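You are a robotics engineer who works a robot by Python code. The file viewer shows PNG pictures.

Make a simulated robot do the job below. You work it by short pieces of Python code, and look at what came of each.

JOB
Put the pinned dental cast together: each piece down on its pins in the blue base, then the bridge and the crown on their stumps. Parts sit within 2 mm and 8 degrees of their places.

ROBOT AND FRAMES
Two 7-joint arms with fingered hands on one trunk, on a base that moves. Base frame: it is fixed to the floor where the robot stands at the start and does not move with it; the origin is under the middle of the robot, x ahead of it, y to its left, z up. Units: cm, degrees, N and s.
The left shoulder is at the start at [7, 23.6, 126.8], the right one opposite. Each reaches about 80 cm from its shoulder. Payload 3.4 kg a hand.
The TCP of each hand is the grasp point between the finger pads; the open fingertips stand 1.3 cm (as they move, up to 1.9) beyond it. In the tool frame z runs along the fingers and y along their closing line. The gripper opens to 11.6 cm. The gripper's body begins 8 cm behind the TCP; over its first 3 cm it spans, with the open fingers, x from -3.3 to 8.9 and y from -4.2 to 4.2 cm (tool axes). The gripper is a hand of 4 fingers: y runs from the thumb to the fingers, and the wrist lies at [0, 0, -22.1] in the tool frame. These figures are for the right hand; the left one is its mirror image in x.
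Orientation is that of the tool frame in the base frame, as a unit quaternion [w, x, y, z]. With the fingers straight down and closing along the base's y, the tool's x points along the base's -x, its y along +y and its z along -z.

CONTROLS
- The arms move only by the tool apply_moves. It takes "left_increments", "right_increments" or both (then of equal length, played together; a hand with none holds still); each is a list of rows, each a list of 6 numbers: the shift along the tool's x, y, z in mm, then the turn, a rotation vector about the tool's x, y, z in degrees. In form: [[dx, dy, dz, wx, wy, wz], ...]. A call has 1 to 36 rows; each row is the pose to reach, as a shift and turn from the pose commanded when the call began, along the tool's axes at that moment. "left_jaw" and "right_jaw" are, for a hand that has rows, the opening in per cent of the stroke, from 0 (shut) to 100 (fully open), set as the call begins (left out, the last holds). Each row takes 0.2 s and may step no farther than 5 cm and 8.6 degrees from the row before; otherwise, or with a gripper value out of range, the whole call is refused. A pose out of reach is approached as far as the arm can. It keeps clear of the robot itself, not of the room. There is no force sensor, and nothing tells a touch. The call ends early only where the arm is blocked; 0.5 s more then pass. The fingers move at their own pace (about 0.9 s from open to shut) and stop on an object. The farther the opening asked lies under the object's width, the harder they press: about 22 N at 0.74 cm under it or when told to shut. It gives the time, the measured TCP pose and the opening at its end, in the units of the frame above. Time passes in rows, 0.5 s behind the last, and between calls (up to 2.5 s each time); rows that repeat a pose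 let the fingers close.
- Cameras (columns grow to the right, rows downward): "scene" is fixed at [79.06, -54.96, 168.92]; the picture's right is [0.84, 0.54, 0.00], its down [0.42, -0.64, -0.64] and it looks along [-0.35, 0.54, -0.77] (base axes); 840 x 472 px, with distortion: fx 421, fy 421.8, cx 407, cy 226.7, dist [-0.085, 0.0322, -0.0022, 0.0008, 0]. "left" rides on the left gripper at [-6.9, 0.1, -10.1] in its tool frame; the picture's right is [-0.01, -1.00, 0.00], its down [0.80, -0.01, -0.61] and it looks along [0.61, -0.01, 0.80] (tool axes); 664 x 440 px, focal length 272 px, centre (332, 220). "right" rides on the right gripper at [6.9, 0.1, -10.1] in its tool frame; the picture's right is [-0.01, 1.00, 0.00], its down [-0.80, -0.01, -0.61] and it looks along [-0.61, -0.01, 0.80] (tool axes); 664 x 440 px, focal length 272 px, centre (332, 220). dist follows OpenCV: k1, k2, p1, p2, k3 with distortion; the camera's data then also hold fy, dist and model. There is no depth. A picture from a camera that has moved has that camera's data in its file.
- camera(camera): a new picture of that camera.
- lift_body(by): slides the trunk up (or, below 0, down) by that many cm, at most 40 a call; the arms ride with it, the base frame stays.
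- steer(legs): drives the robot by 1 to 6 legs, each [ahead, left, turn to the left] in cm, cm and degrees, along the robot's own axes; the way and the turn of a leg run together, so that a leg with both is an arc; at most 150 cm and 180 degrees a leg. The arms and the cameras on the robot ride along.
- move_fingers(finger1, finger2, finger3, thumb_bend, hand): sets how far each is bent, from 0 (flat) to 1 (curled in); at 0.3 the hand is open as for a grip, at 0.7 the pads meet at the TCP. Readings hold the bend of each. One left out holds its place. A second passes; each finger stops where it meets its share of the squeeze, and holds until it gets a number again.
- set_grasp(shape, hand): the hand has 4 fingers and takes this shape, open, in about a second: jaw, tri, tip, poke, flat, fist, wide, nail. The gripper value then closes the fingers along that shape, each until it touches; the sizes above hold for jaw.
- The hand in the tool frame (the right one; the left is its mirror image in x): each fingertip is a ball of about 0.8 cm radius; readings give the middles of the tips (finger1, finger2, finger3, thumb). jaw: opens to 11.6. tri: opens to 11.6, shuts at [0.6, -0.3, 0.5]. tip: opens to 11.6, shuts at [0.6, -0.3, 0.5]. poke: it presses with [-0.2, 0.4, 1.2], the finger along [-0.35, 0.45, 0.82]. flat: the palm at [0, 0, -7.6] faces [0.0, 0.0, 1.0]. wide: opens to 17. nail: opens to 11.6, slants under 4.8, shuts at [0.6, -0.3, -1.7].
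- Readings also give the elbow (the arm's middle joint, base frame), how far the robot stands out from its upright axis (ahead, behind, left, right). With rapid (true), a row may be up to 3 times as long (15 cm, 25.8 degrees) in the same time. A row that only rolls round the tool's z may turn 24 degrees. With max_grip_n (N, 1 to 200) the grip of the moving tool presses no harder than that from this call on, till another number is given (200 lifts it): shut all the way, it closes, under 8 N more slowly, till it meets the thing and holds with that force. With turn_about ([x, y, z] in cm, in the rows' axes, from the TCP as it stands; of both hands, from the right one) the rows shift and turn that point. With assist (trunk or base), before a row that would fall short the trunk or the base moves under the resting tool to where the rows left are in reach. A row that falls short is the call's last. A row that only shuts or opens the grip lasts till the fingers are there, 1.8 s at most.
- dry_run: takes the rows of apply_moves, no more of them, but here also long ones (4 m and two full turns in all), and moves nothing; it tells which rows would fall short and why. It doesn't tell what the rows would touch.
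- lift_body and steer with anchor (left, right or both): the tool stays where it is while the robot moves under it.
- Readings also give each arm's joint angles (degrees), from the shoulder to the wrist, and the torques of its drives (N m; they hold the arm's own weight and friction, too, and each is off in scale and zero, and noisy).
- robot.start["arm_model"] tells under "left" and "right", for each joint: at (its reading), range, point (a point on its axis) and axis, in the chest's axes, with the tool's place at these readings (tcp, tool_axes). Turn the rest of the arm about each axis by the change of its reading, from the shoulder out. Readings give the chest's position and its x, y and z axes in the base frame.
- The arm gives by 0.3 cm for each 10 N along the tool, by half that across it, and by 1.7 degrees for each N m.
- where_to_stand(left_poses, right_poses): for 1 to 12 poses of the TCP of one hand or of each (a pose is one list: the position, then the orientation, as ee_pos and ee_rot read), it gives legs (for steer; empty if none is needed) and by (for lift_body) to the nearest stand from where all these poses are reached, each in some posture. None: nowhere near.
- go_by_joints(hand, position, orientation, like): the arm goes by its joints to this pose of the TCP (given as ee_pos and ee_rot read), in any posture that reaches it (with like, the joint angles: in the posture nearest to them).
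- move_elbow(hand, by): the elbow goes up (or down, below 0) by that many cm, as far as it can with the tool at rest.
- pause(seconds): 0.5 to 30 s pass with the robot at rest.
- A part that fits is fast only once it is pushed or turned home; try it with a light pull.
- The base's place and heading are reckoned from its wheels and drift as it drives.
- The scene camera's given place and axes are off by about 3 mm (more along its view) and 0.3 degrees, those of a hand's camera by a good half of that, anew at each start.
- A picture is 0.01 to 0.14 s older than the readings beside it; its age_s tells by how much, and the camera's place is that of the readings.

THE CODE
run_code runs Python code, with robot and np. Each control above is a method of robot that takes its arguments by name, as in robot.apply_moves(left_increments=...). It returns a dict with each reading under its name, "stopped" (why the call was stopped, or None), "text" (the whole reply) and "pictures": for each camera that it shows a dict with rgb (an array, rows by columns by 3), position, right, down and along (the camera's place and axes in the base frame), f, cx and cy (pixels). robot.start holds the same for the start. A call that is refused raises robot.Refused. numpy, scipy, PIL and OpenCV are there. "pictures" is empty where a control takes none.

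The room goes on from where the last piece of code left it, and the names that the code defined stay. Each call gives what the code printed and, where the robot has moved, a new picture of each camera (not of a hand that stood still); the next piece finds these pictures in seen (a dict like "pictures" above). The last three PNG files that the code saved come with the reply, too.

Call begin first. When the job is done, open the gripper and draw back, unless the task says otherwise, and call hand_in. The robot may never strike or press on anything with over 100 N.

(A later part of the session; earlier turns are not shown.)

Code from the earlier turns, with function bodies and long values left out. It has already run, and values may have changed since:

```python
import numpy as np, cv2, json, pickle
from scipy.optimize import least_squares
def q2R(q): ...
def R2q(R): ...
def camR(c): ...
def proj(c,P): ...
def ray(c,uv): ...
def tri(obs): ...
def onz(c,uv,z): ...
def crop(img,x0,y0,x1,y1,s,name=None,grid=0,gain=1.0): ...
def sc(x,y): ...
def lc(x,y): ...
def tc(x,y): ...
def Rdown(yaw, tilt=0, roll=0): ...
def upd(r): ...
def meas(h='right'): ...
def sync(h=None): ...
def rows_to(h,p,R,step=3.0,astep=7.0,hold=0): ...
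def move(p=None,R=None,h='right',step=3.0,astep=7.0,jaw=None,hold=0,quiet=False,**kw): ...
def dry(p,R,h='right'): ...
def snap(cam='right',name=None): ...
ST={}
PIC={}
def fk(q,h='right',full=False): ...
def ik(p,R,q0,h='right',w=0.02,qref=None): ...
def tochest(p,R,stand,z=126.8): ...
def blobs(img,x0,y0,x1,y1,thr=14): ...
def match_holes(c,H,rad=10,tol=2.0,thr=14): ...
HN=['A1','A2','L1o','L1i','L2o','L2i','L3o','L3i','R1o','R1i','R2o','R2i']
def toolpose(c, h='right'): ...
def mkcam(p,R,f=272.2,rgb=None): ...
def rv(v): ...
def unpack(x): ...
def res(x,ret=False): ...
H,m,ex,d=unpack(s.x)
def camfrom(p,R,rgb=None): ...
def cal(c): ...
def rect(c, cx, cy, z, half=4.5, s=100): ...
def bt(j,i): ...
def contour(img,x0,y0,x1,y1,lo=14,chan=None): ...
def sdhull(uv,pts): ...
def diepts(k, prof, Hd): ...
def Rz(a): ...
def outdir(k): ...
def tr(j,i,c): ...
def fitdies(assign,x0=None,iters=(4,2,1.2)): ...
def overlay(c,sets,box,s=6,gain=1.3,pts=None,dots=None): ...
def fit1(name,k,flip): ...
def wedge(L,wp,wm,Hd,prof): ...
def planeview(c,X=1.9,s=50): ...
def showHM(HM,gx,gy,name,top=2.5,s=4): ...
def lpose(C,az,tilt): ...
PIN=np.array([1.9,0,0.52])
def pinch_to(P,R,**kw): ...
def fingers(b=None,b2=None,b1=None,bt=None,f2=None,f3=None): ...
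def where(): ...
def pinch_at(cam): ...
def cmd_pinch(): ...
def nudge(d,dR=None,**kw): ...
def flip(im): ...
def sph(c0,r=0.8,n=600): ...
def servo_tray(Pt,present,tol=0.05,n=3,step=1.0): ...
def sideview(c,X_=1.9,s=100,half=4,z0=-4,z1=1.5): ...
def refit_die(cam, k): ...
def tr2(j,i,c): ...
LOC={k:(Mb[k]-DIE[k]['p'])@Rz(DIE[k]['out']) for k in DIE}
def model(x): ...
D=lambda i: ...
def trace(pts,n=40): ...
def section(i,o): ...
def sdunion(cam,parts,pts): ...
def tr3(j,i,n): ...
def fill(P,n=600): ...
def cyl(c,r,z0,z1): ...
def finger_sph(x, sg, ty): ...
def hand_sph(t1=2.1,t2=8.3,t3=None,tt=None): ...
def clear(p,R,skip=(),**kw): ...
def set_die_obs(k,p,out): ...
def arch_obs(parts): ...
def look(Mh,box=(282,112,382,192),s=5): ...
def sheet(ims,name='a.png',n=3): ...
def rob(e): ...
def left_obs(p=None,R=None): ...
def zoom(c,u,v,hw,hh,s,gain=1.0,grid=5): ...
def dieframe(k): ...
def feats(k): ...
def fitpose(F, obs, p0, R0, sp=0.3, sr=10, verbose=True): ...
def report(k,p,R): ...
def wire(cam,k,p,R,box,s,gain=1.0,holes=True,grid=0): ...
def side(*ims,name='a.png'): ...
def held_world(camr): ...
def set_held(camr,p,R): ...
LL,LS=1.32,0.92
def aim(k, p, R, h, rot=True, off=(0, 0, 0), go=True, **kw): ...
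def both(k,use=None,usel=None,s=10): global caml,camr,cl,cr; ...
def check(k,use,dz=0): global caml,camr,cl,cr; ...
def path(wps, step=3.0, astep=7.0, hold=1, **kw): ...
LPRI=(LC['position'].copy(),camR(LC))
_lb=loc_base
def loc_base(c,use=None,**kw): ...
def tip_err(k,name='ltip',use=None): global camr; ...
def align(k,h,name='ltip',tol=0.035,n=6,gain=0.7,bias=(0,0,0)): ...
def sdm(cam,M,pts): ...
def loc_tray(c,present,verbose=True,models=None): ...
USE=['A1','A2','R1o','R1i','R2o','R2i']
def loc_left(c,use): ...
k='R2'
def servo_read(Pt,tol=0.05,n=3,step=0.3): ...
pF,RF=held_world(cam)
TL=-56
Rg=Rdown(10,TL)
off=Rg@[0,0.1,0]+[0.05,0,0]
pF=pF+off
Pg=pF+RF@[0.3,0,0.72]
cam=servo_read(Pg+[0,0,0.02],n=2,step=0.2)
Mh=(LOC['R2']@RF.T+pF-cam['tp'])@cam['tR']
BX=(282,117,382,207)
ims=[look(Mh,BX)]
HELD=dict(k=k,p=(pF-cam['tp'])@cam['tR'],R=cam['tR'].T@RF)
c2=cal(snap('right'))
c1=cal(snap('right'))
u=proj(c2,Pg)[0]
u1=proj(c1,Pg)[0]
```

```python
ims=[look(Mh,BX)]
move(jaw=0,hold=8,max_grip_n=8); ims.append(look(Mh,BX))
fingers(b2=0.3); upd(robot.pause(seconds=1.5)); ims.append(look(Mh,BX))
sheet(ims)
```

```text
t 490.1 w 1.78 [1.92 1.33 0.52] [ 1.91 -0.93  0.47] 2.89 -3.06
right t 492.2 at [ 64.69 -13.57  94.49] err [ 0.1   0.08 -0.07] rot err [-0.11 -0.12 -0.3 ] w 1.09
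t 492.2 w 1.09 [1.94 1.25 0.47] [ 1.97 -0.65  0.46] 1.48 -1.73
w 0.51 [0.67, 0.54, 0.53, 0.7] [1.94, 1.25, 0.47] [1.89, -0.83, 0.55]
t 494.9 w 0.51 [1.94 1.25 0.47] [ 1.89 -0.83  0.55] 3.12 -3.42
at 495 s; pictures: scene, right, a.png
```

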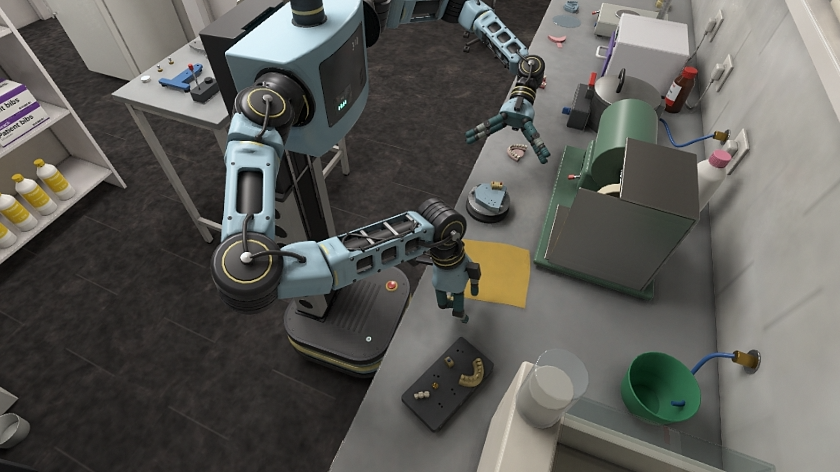

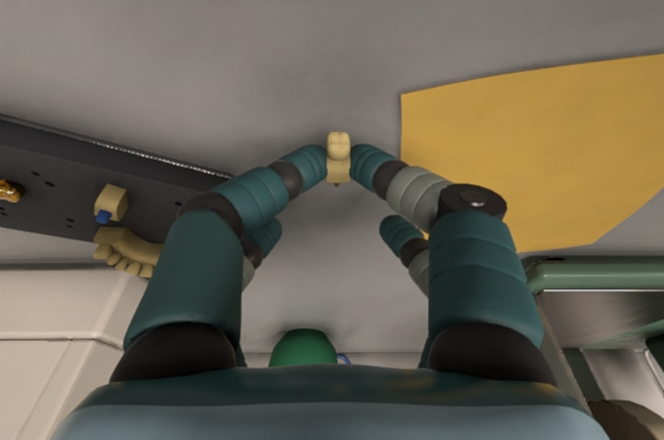

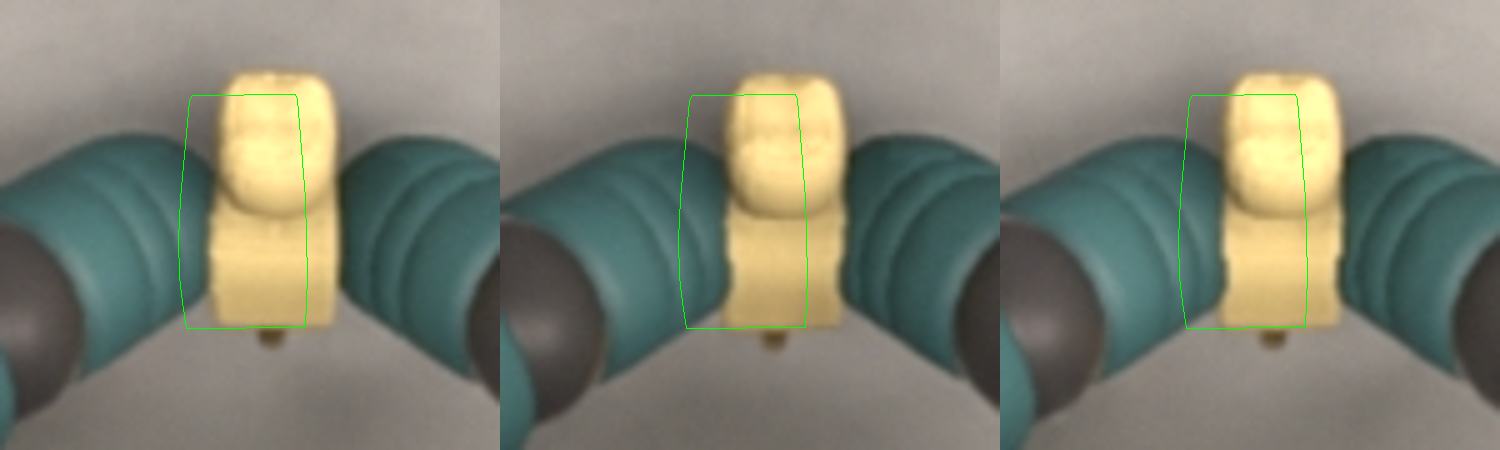

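```python
fingers(b2=0.02)
for i in range(8):
    upd(robot.pause(seconds=3)); print(ST['right_fingertips'])
    if ST['right_bend'][1]<0.05 and ST['right_bend'][2]<0.05: break
ims=[look(Mh,BX)]
c=snap('right'); cc=camfrom(np.zeros(3),np.eye(3),c['rgb'])
HELD['p']=HELD['p']+[0,0.28,0]
side(wire(cc,'R2',HELD['p'],HELD['R'],(307,122,367,197),11,holes=False,grid=5))
pt,Rt=dieframe('R2'); Rp=Rt@HELD['R'].T; print(Rp, Rdown(outdir('R2'),53.4))
for h in (3,0.3): print(clear(pt+[0,0,h]-Rp@HELD['p'],Rp,t1=1.3,t2=9.0))
```

```text
w 0.51 [0.67, 0.42, 0.41, 0.7] [1.94, 1.25, 0.47] [1.89, -0.83, 0.55]
[[1.94, 1.25, 0.47], [-1.99, 5.01, 0.47], [-1.91, -5.26, 0.44], [1.89, -0.83, 0.55]]
[[1.94, 1.25, 0.47], [-1.99, 5.01, 0.47], [-1.91, -5.26, 0.44], [1.89, -0.83, 0.55]]
[[1.94, 1.25, 0.47], [-1.99, 5.01, 0.47], [-1.91, -5.26, 0.44], [1.89, -0.83, 0.55]]
[[1.94, 1.25, 0.47], [-1.99, 5.01, 0.47], [-1.91, -5.26, 0.44], [1.89, -0.83, 0.55]]
[[1.94, 1.25, 0.47], [-1.99, 5.01, 0.47], [-1.91, -5.26, 0.44], [1.89, -0.83, 0.55]]
[[1.94, 1.25, 0.47], [-1.99, 5.01, 0.47], [-1.91, -5.26, 0.44], [1.89, -0.83, 0.55]]
[[1.94, 1.25, 0.47], [-1.99, 5.01, 0.47], [-1.91, -5.26, 0.44], [1.89, -0.83, 0.55]]
[[1.94, 1.25, 0.47], [-1.99, 5.01, 0.47], [-1.91, -5.26, 0.44], [1.89, -0.83, 0.55]]
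t 520.1 w 0.51 [1.94 1.25 0.47] [ 1.89 -0.83  0.55] 5.01 -5.26
[[-0.035  0.998 -0.059]
 [ 0.597  0.068  0.799]
 [ 0.801 -0.007 -0.598]] [[-0.033  0.998 -0.045]
 [ 0.595  0.056  0.802]
 [ 0.803  0.    -0.596]]
{}
{'stand': 1.55, 'base': 0.01}
at 520 s; pictures: scene, a.png
```

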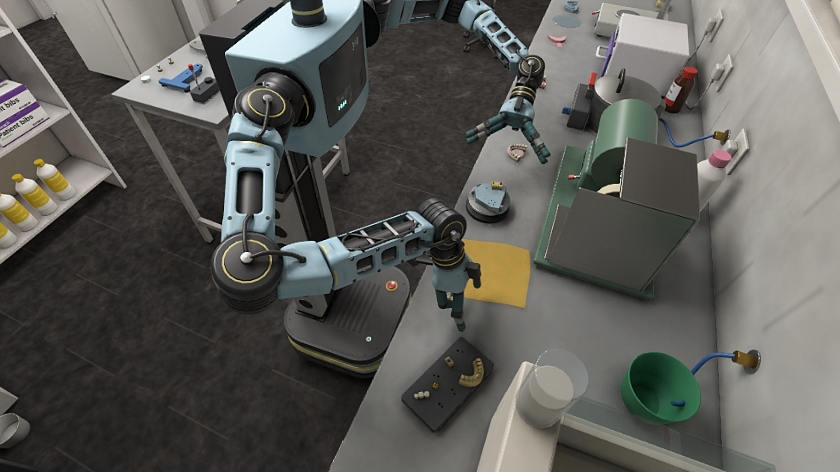

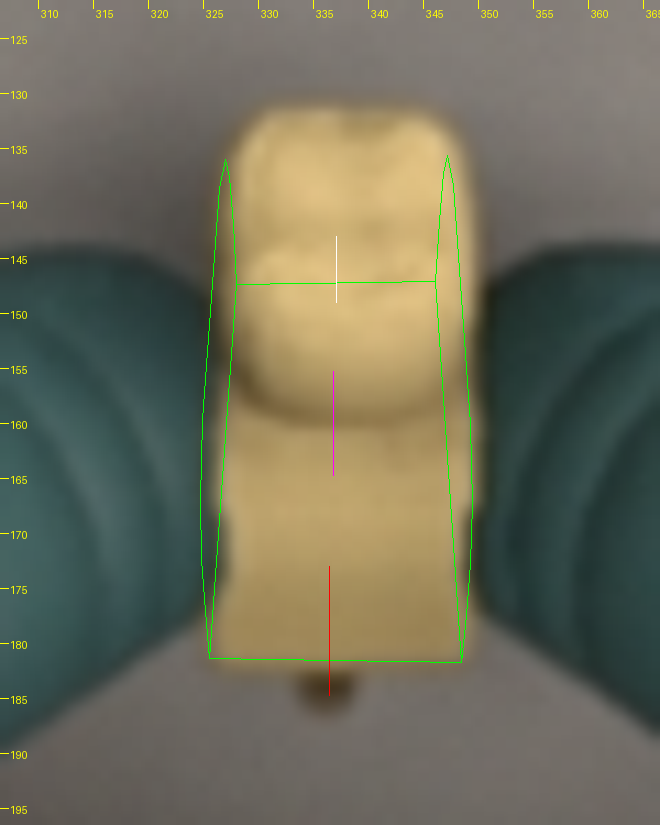

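```python
for i in range(6):
    fingers(b2=0.0); print(ST['right_fingertips'][1:3])
    if ST['right_bend'][1]<0.04 and ST['right_bend'][2]<0.04: break
c=snap('right'); cc=camfrom(np.zeros(3),np.eye(3),c['rgb'])
side(wire(cc,'R2',HELD['p'],HELD['R'],(307,122,367,197),8,holes=False,grid=5))
Pp=pt-Rp@HELD['p']+Rp@PIN
wps=[([63,-12,99],Rdown(0,-10)),([62,-4,102],Rdown(-45,15)),([60,4,102],Rdown(-80,45)),(Pp+[0,-3,4.5],Rp),(Pp+[0,0,3],Rp)]
for P,R in wps: print(clear(np.array(P)-R@PIN,R,t1=1.3,t2=9))
```

```text
w 0.51 [0.67, 0.32, 0.3, 0.7] [1.94, 1.25, 0.47] [1.89, -0.83, 0.55]
[[-1.97, 6.37, 0.18], [-1.9, -6.63, 0.18]]
w 0.51 [0.67, 0.2, 0.17, 0.7] [1.94, 1.25, 0.47] [1.89, -0.83, 0.55]
[[-1.85, 7.57, -0.12], [-1.93, -7.83, -0.25]]
w 0.51 [0.67, 0.1, 0.08, 0.7] [1.94, 1.25, 0.47] [1.89, -0.83, 0.55]
[[-1.91, 8.41, -0.42], [-1.95, -8.51, -0.69]]
w 0.51 [0.67, 0.04, 0.0, 0.7] [1.94, 1.25, 0.47] [1.89, -0.83, 0.55]
[[-1.86, 8.89, -0.92], [-1.89, -9.26, -1.09]]
w 0.51 [0.67, 0.0, 0.0, 0.7] [1.94, 1.25, 0.47] [1.89, -0.83, 0.55]
[[-1.82, 9.24, -1.21], [-1.89, -9.2, -1.19]]
{}
{}
{}
{}
{}
at 525 s; pictures: scene, a.png
```

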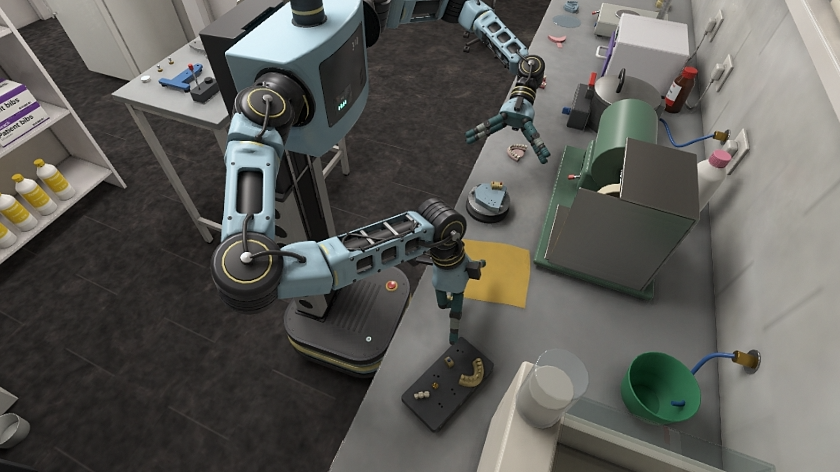

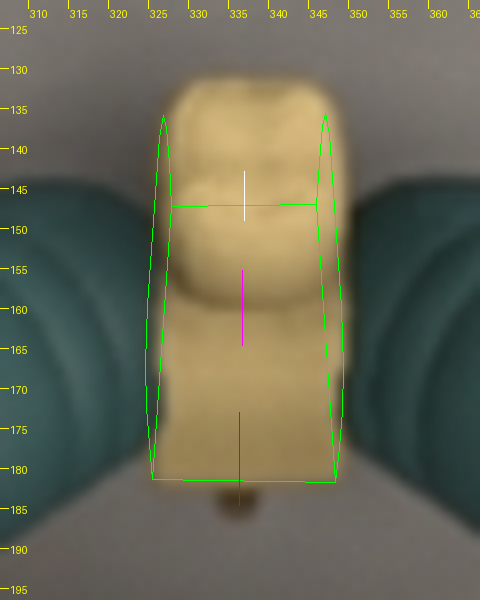

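```python
dL=(LPRI[0]-PIC['L3_hl']['position'],LPRI[1]@camR(PIC['L3_hl']).T)
p_,R_=lpose((54.6,31.0,103),-79,58); r=move(p_,R_,'left',hold=3,step=2); left_obs()
def set_left(use):
    global LPRI
    c=snap('left'); c2=dict(c); c2['position']=c['position']+dL[0]; M=dL[1]@camR(c); c2['right'],c2['down'],c2['along']=M.T
    cam=_lb(c2,use); LPRI=(cam['position'].copy(),camR(cam)); return cam
caml=set_left(USE)
print(clear(Pp+[0,0,3]-Rp@PIN,Rp,t1=1.3,t2=9))
path(wps,step=2.5,astep=6,hold=2)
USE2=['A1','A2','R1o','R1i','R2o','R2i']
cr=snap('right'); cl=snap('left')
```

```text
left t 527.3 at [ 57.08  19.   103.58] err [ 0.05 -0.02  0.08] rot err [-0.03 -0.16 -0.06] w 17.06
left holes ['A2', 'R1o', 'R1i', 'R2o', 'R2i'] rms 0.02 corr [-0.07 -0.22  0.04 -0.11  0.16 -0.07]
{}
t 532.9 err [-0.03  0.2  -0.02] w 0.51 [46.8, 45.8, -66.3, 105.8, 91.2, -43.0, 49.7]
at 533 s; pictures: scene, right, left
```

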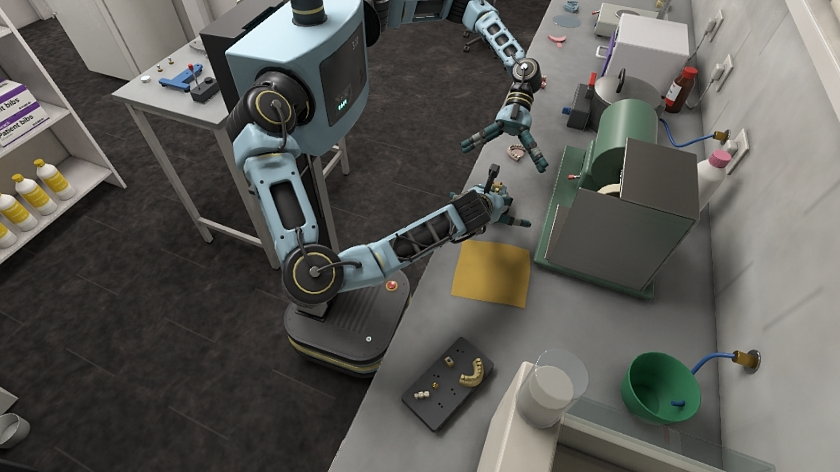

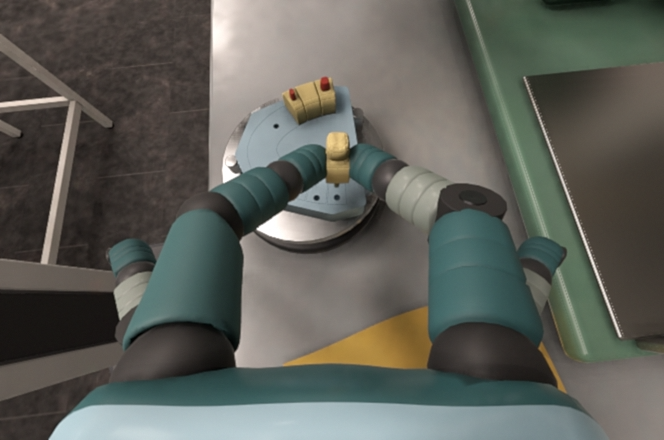

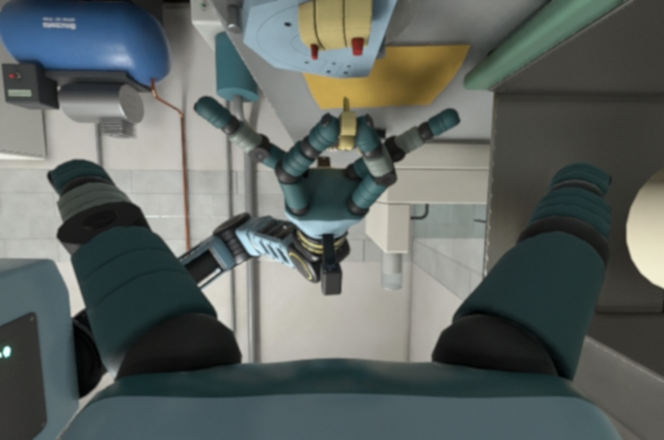

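```python
k='R2'
nudge([0,-0.15,-0.9],step=0.4,hold=2)
cr=snap('right'); cl=snap('left'); camr=loc_base(cr,['A1','R1o','R2o']); caml=loc_base(cl,['A2','R1o','R1i','R2o','R2i']); p,R=held_world(camr); report(k,p,R)
br=(297,122,367,207); bl=(315,58,375,143)
side(crop(cr['rgb'],*br,10,grid=5),crop(cl['rgb'],*bl,10,grid=5,gain=1.2),name='a.png')
side(wire(camr,k,p,R,br,8),wire(caml,k,p,R,bl,8,1.2),name='b.png')
```

```text
right t 533.9 at [58.81 12.04 96.71] err [ 0.    0.27 -0.01] rot err [-0.05 -0.19 -0.18] w 0.51
right holes ['A1', 'R1o'] rms 0.00 corr [-0.01 -0.06 -0.05 -0.01 -0.   -0.03]
left holes ['A2', 'R1o', 'R1i', 'R2i'] corr [-0.02  0.04 -0.05  0.06  0.05 -0.  ]
rot err (die axes: about outward, about row, about up) [ 0.2 -0.1 -0.2] long tip-hole [ 0.041 -0.044  0.701] short tip-hole [ 0.043 -0.043  1.1  ] origin [ 0.039 -0.042  2.02 ]
at 534 s; pictures: scene, right, a.png, b.png
```

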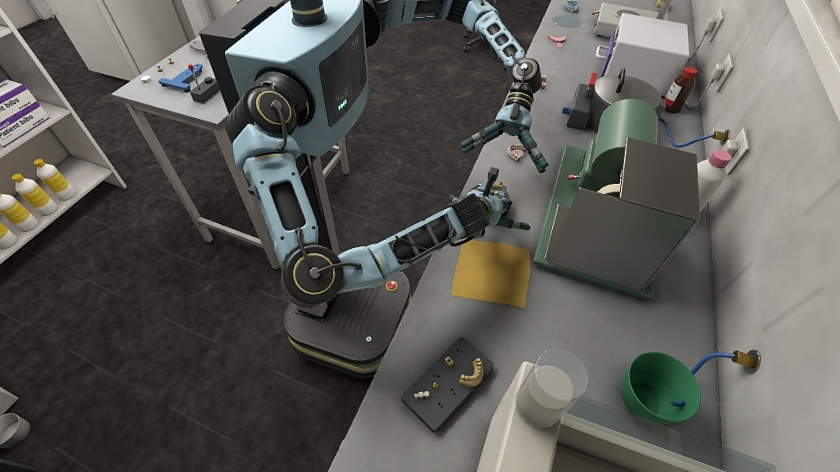

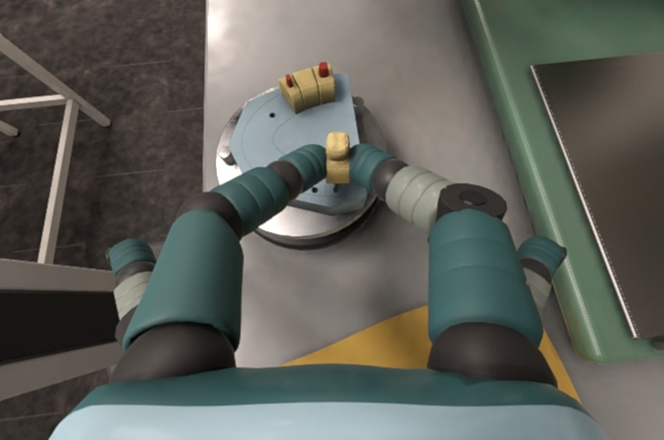

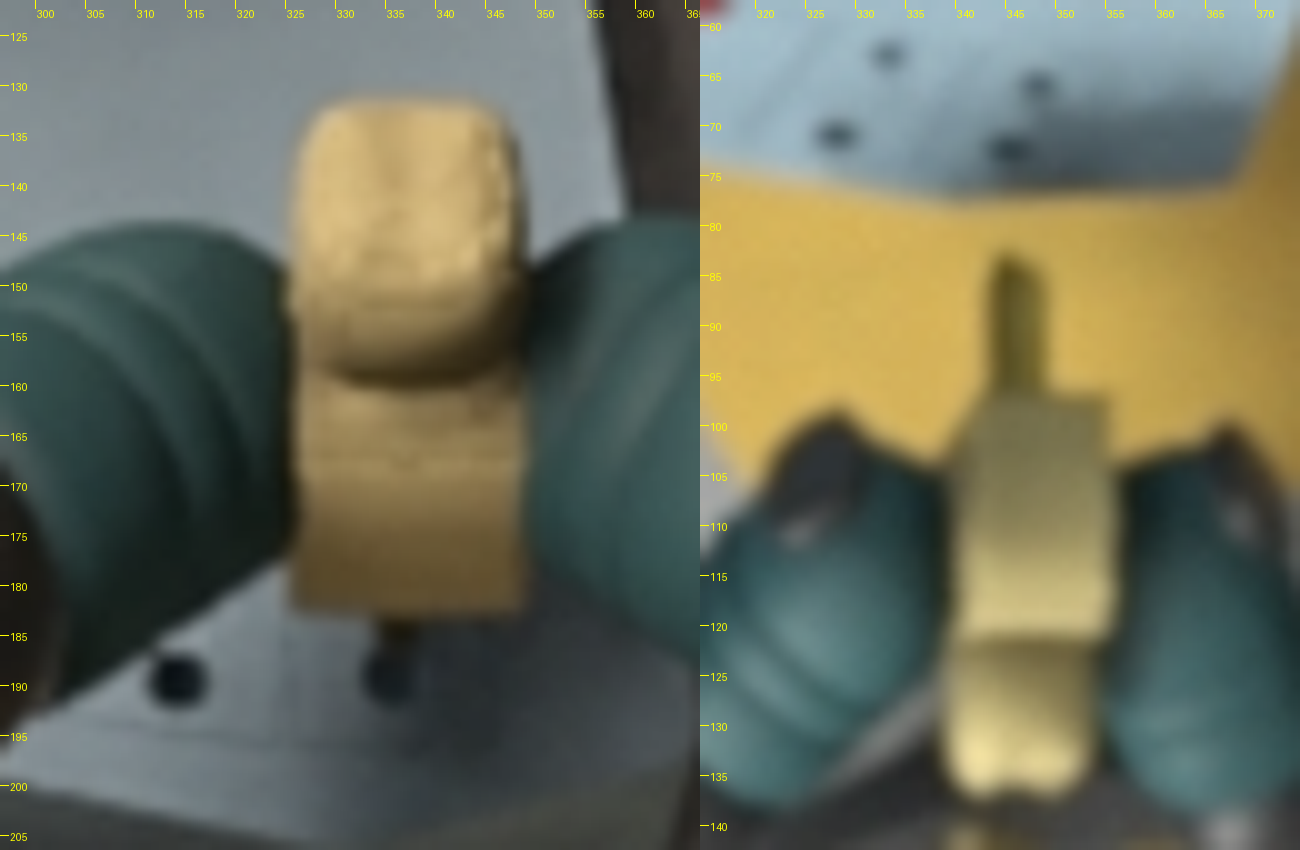

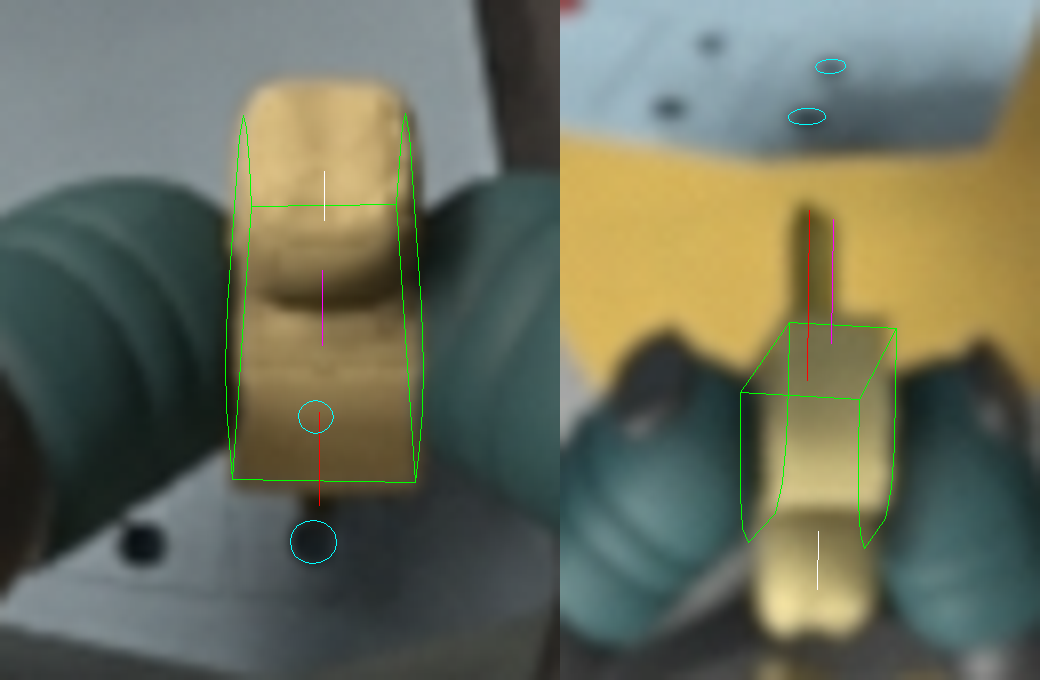

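```python
F=feats(k)
obs=[(camr,'ltip',336.1,185.4,.5),(camr,'of',325.4,182.4,.5),(camr,'ob',349.2,182.4,.5),(camr,(0,0,2.1),337,None,.7),
     (caml,'ltip',345.3,82.4,.4),(caml,'stip',347.8,84,.5),(caml,'if',342.3,96.8,.5),(caml,'ib',355.7,97.2,.5),(caml,(0,0,2.1),346,None,.6)]
p,R=fitpose(F,obs,p,R,sr=2); report(k,p,R); set_held(camr,p,R)
def redblob(img,uv,rad=9,col='red'):
    a=img.astype(float); r=a[...,0]-a[...,1]-0.25*a[...,1] if col=='red' else a[...,2]-a[...,0]*1.6
    r=r/(a.max(2)+10); u,v=np.round(uv).astype(int)
    if u-rad<0 or v-rad<0: return None
    w=np.clip((r[v-rad:v+rad+1,u-rad:u+rad+1]-0.05)/0.3,0,1)
    if w.sum()<5: return None
    yy,xx=np.mgrid[-rad:rad+1,-rad:rad+1]; return np.array([u+(w*xx).sum()/w.sum(),v+(w*yy).sum()/w.sum()])
def mark_stumps(cam,ks=('L1','L3')):
    out={}
    for s_ in ks:
        P=dieframe(s_)[0]+[0,0,1.55]; uv=redblob(cam['rgb'],proj(cam,P)[0]); out[s_]=onz(cam,uv,P[2]); print(s_,out[s_]-P)
    return out
def loc2(c,use,marks,verbose=False):
    p0,R0=toolpose(c); mk=lambda x: camfrom(p0+x[:3],rv(x[3:])@R0,c['rgb']); idx=np.array([HN.index(u) for u in use])
    ob=match_holes(mk(np.zeros(6)),H[idx],rad=5,tol=1.2); P=[H[idx[i]] for i in ob]; U=[ob[i] for i in ob]; W=[.1]*len(P)
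    for s_,Q in marks.items():
        uv=redblob(c['rgb'],proj(mk(np.zeros(6)),Q)[0]); uv=None if uv is None else redblob(c['rgb'],uv)
        if uv is not None: P.append(Q);U.append(uv);W.append(.2)
    s=least_squares(lambda x:np.r_[rob(((proj(mk(x),np.array(P))-np.array(U))/np.array(W)[:,None]).ravel()),x[:3]/.06,x[3:]/.1],np.zeros(6))
    if verbose: print('loc2',[use[i] for i in ob],len(P),s.x.round(2),s.fun[:-6].round(1))
    return mk(s.x)
MK=mark_stumps(camr)
def tip_err(k,name='ltip',use=None):
    global camr
    camr=LOCR(snap('right')); p,R=held_world(camr); F=feats(k)
    return p+R@F[name]-H[HN.index(k+('o' if name=='ltip' else 'i'))]
def both2(k,br,bl,usel,s=10):
    global camr,caml,cr,cl
    cr=snap('right'); cl=snap('left'); camr=LOCR(cr); caml=loc_base(cl,usel); p,R=held_world(camr); report(k,p,R); print('w',ST['right_grip_width'],cr['right_tips'][0],cr['right_tips'][3])
    side(crop(cr['rgb'],*br,s,grid=5),crop(cl['rgb'],*bl,s,grid=5,gain=1.2),name='a.png')
    side(wire(camr,k,p,R,br,7),wire(caml,k,p,R,bl,7,1.2),name='b.png'); return p,R
LOCR=lambda c: loc2(c,['A1'],MK,True)
aim(k,p,R,LL+0.22,rot=False,step=0.25,hold=1)
ok=align(k,0.15,tol=0.04,gain=0.6,n=4)
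br=(307,127,367,197); bl=(318,55,373,125)
p,R=both2(k,br,bl,['A2','R1o','R1i'],11)
```

```text
res px [[-0.0, -0.1], [0.3, 0.2], [-0.8, -0.1], [-0.1, 0.0], [0.1, 0.2], [0.1, -0.3], [-0.0, -0.0], [0.1, 0.1], [0.4, 0.0]] sd [0.01 0.01 0.01 0.72 0.45 0.72]
rot err (die axes: about outward, about row, about up) [-0.2  0.3  1.6] long tip-hole [ 0.023 -0.045  0.625] short tip-hole [-0.    -0.049  1.03 ] origin [ 0.016 -0.052  1.947]
L1 [-0.009  0.03   0.   ]
L3 [-0.017  0.021  0.   ]
shift [-0.023  0.045 -0.405] turn [0. 0. 0.]
loc2 ['A1'] 3 [ 0.1  -0.09 -0.08 -0.03 -0.02 -0.02] [ 0.2  0.1 -0.5 -0.1  0.4  0.1]
 e [-0.044 -0.026  0.112]
loc2 ['A1'] 3 [ 0.06 -0.01 -0.01 -0.   -0.   -0.02] [ 0.1  0.  -0.3  0.   0.3 -0. ]
 e [-0.034 -0.015  0.019]
loc2 ['A1'] 3 [ 0.06 -0.01 -0.01 -0.   -0.   -0.02] [ 0.1  0.  -0.3 -0.   0.3  0. ]
left holes ['A2', 'R1o', 'R1i'] corr [-0.02  0.03 -0.05  0.06  0.04 -0.02]
rot err (die axes: about outward, about row, about up) [-0.2  0.3  1.7] long tip-hole [-0.034 -0.016  0.17 ] short tip-hole [-0.058 -0.019  0.574] origin [-0.042 -0.022  1.492]
w 0.51 [1.94 1.25 0.47] [ 1.89 -0.83  0.55]
at 535 s; pictures: scene, right, a.png, b.png
```

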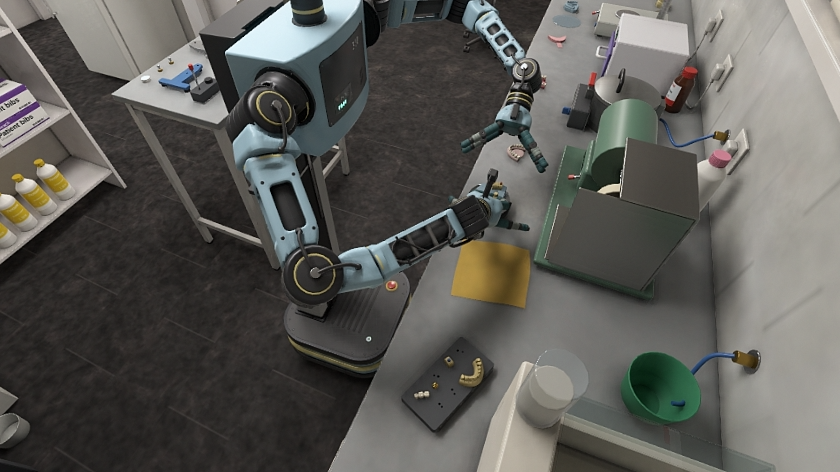

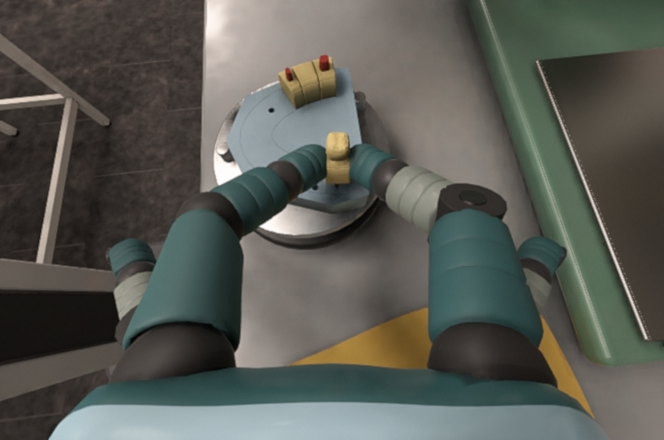

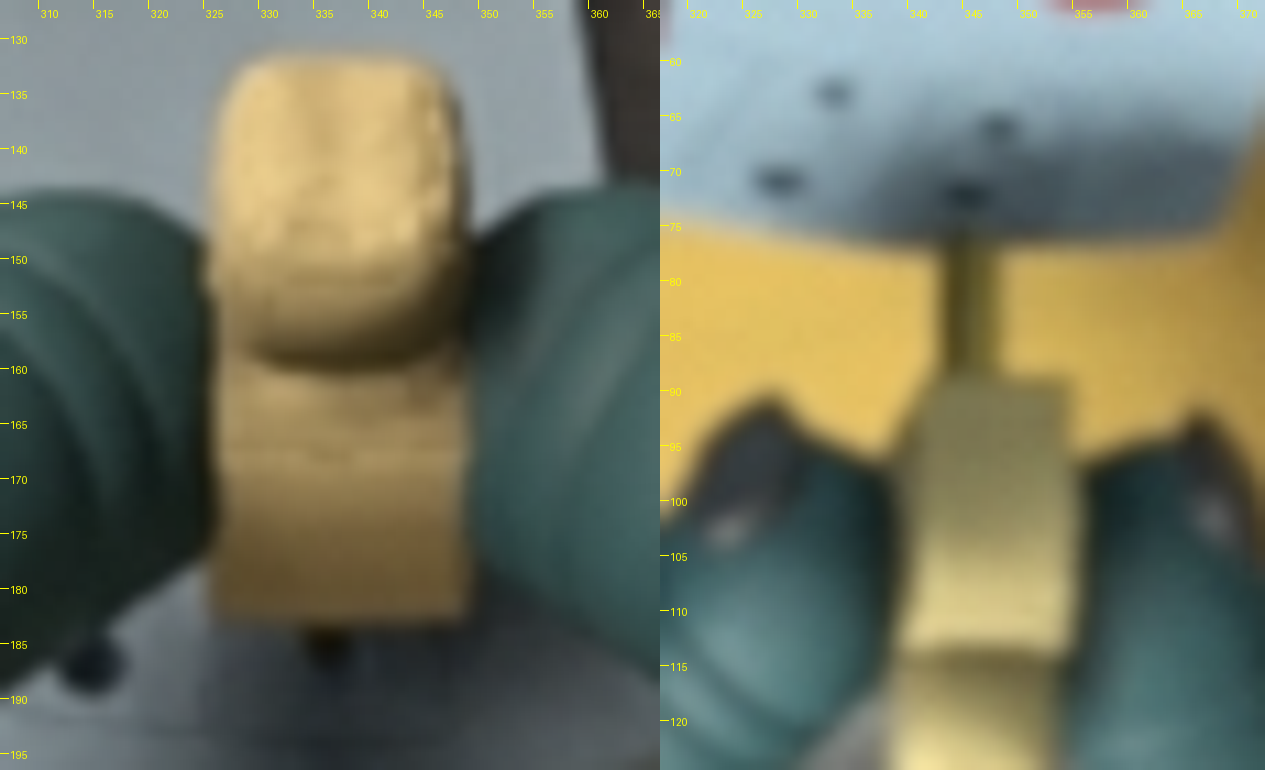

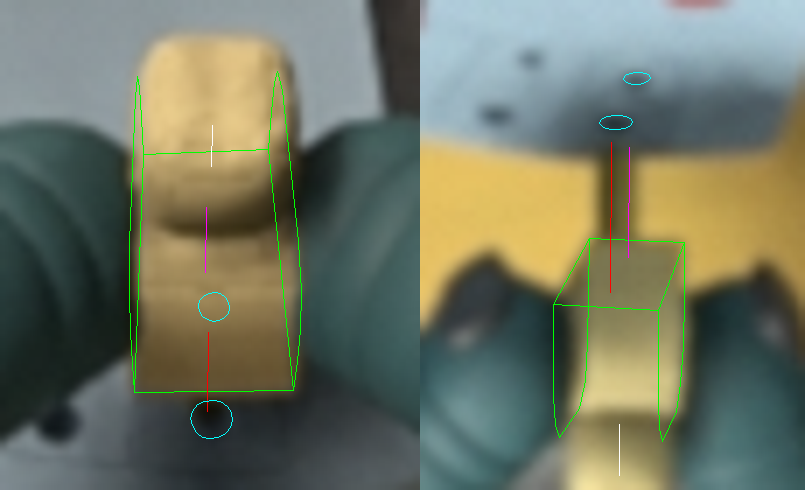

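```python
nudge([0.03,0.015,-0.06],Rz(-0.8),hold=1,quiet=True); e=tip_err(k); print(e)
if np.linalg.norm(e[:2])>0.05: align(k,0.12,tol=0.04,gain=0.6,n=4)
nudge([0,0,-0.40],step=0.14,hold=1,quiet=True)
p,R=both2(k,br,(318,50,373,120),['A2','R1o','R1i'],11)
```

```text
loc2 ['A1'] 3 [ 0.01 -0.07 -0.08 -0.03 -0.01  0.  ] [ 0.2  0.  -0.3 -0.1  0.   0.3]
[ 0.011 -0.046  0.101]
loc2 ['A1'] 3 [ 0.08 -0.05 -0.03 -0.01  0.01 -0.02] [-0.2  0.1  0.3 -0.   0.3 -0.1]
left holes ['A2', 'R1i'] corr [-0.03  0.05 -0.05  0.05  0.03 -0.01]
rot err (die axes: about outward, about row, about up) [-0.2  0.3  1.2] long tip-hole [-0.027  0.009 -0.305] short tip-hole [-0.043  0.007  0.1  ] origin [-0.03   0.003  1.017]
w 0.51 [1.94 1.25 0.47] [ 1.89 -0.83  0.55]
at 537 s; pictures: scene, right, a.png, b.png
```

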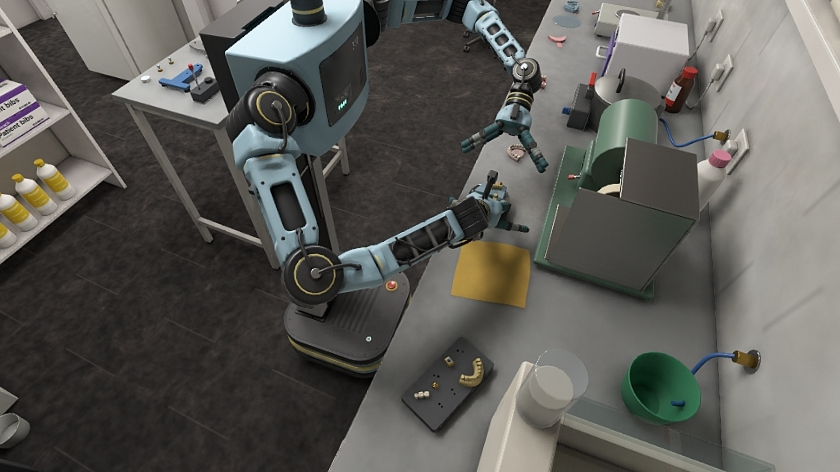

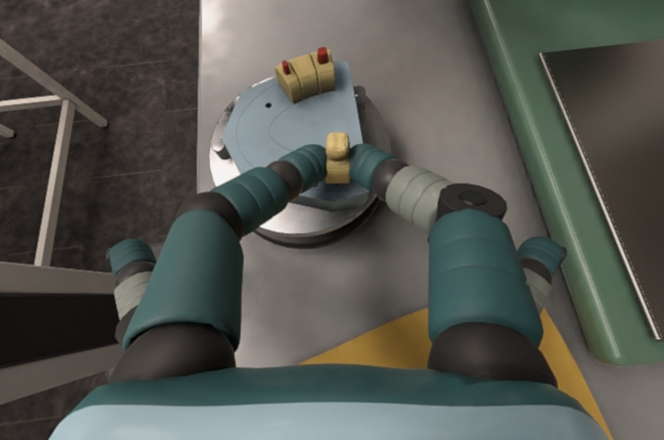

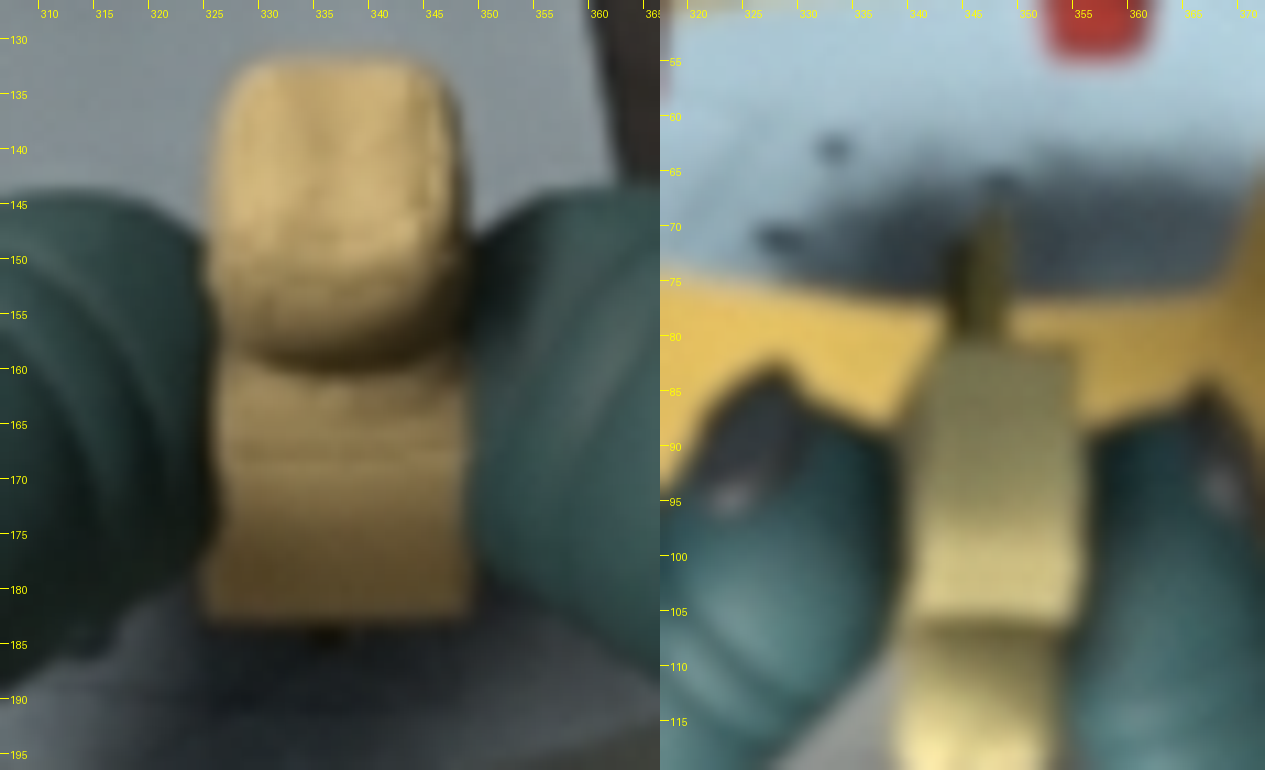

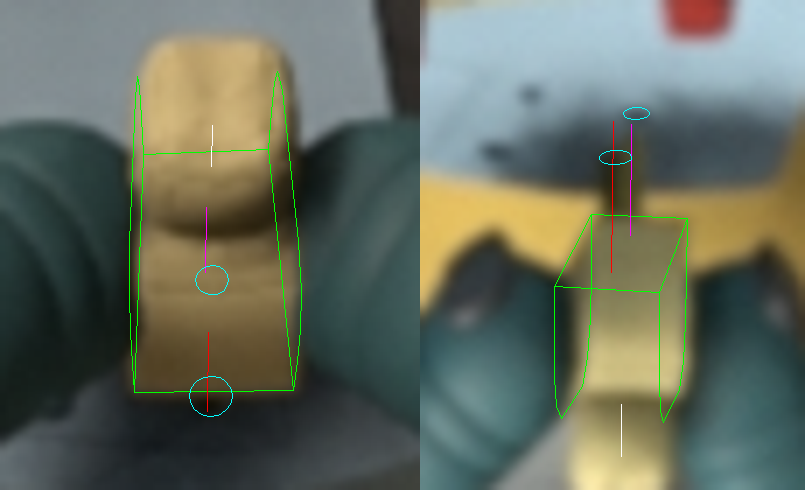

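```python
nudge([0.02,0,-0.62],step=0.14,hold=1,quiet=True)
p,R=both2(k,br,(318,45,373,115),['A2','R1i'],11)
```

```text
loc2 ['A1'] 3 [-0.07 -0.08 -0.05 -0.02  0.01  0.02] [-0.3 -0.   0.5  0.1 -0.1  0.1]
left holes ['A2', 'R1i'] corr [-0.03  0.04 -0.06  0.06  0.04 -0.  ]
rot err (die axes: about outward, about row, about up) [-0.3  0.3  1.1] long tip-hole [-0.005 -0.014 -0.93 ] short tip-hole [-0.021 -0.017 -0.525] origin [-0.008 -0.02   0.392]
w 0.51 [1.94 1.25 0.47] [ 1.89 -0.83  0.55]
at 538 s; pictures: scene, right, a.png, b.png
```

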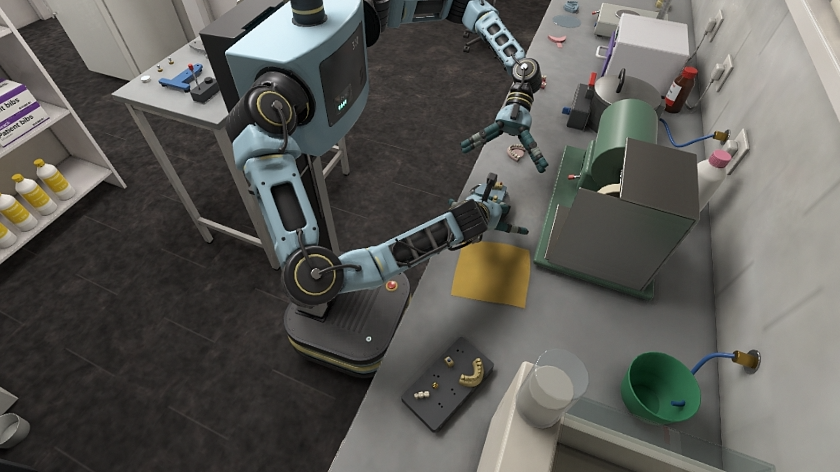

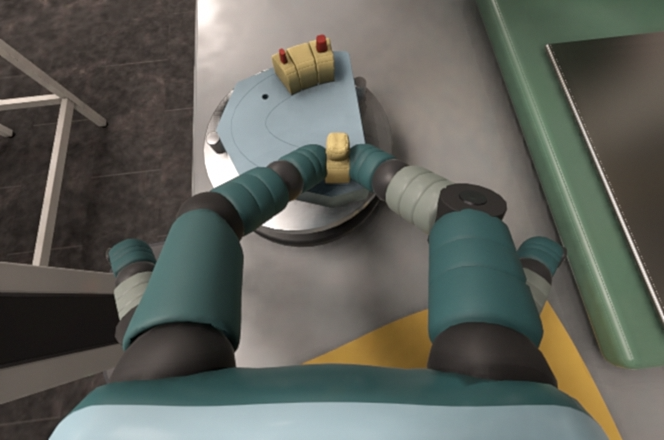

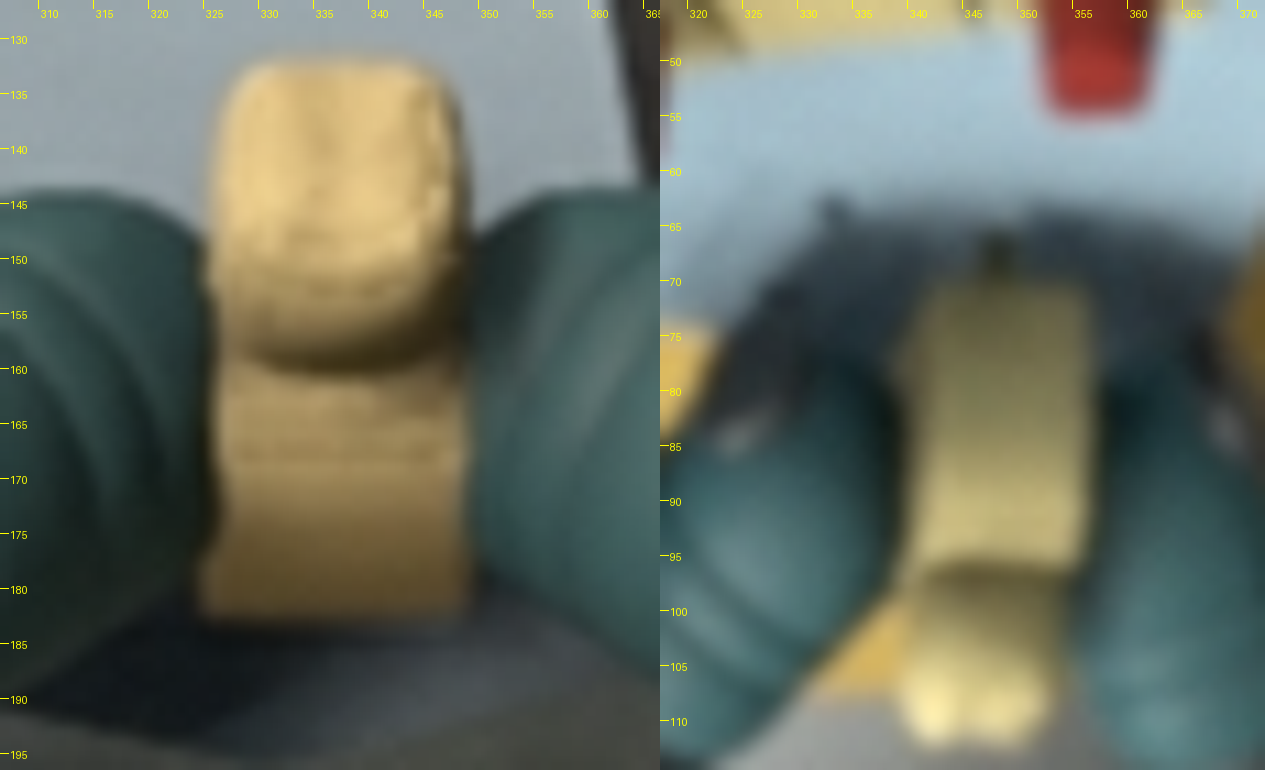

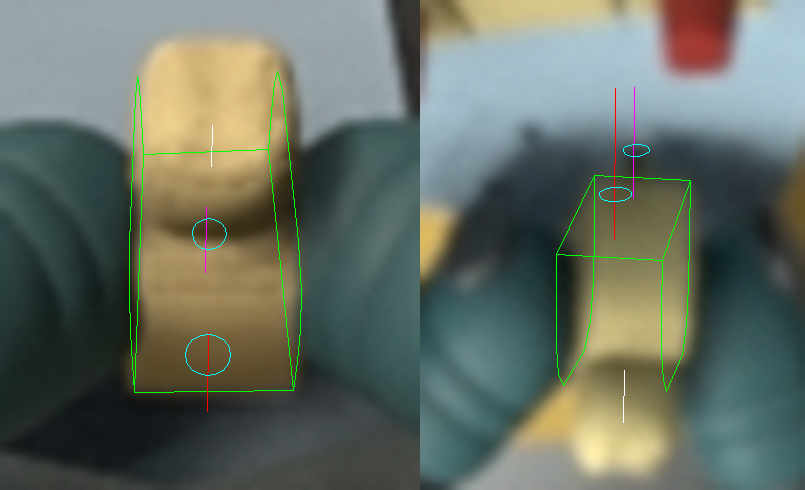

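```python
nudge([0,0,-0.12],step=0.14,hold=1,quiet=True)
fingers(b=0.62); upd(robot.pause(seconds=0.5)); print(ST['right_fingertips'])
p,R=both2(k,br,(318,45,373,115),['A2','R1i'],11)
```

```text
w 2.27 [0.63, 0.0, 0.0, 0.62] [1.89, 1.89, 0.49] [1.89, -1.9, 0.4]
[[1.89, 1.89, 0.49], [-1.91, 9.59, -1.46], [-1.89, -9.2, -1.19], [1.92, -1.98, 0.38]]
loc2 ['A1'] 3 [-0.01 -0.06 -0.05 -0.01 -0.01  0.01] [ 0.1  0.1 -0.3 -0.1  0.1  0.1]
left holes ['A2', 'R1i'] corr [-0.02  0.04 -0.06  0.06 -0.01 -0.02]
rot err (die axes: about outward, about row, about up) [-0.3  0.3  1.2] long tip-hole [ 0.016 -0.027 -1.096] short tip-hole [-0.    -0.03  -0.691] origin [ 0.014 -0.034  0.226]
w 2.34 [1.89 1.89 0.49] [ 1.92 -1.98  0.38]
at 540 s; pictures: scene, right, a.png, b.png
```

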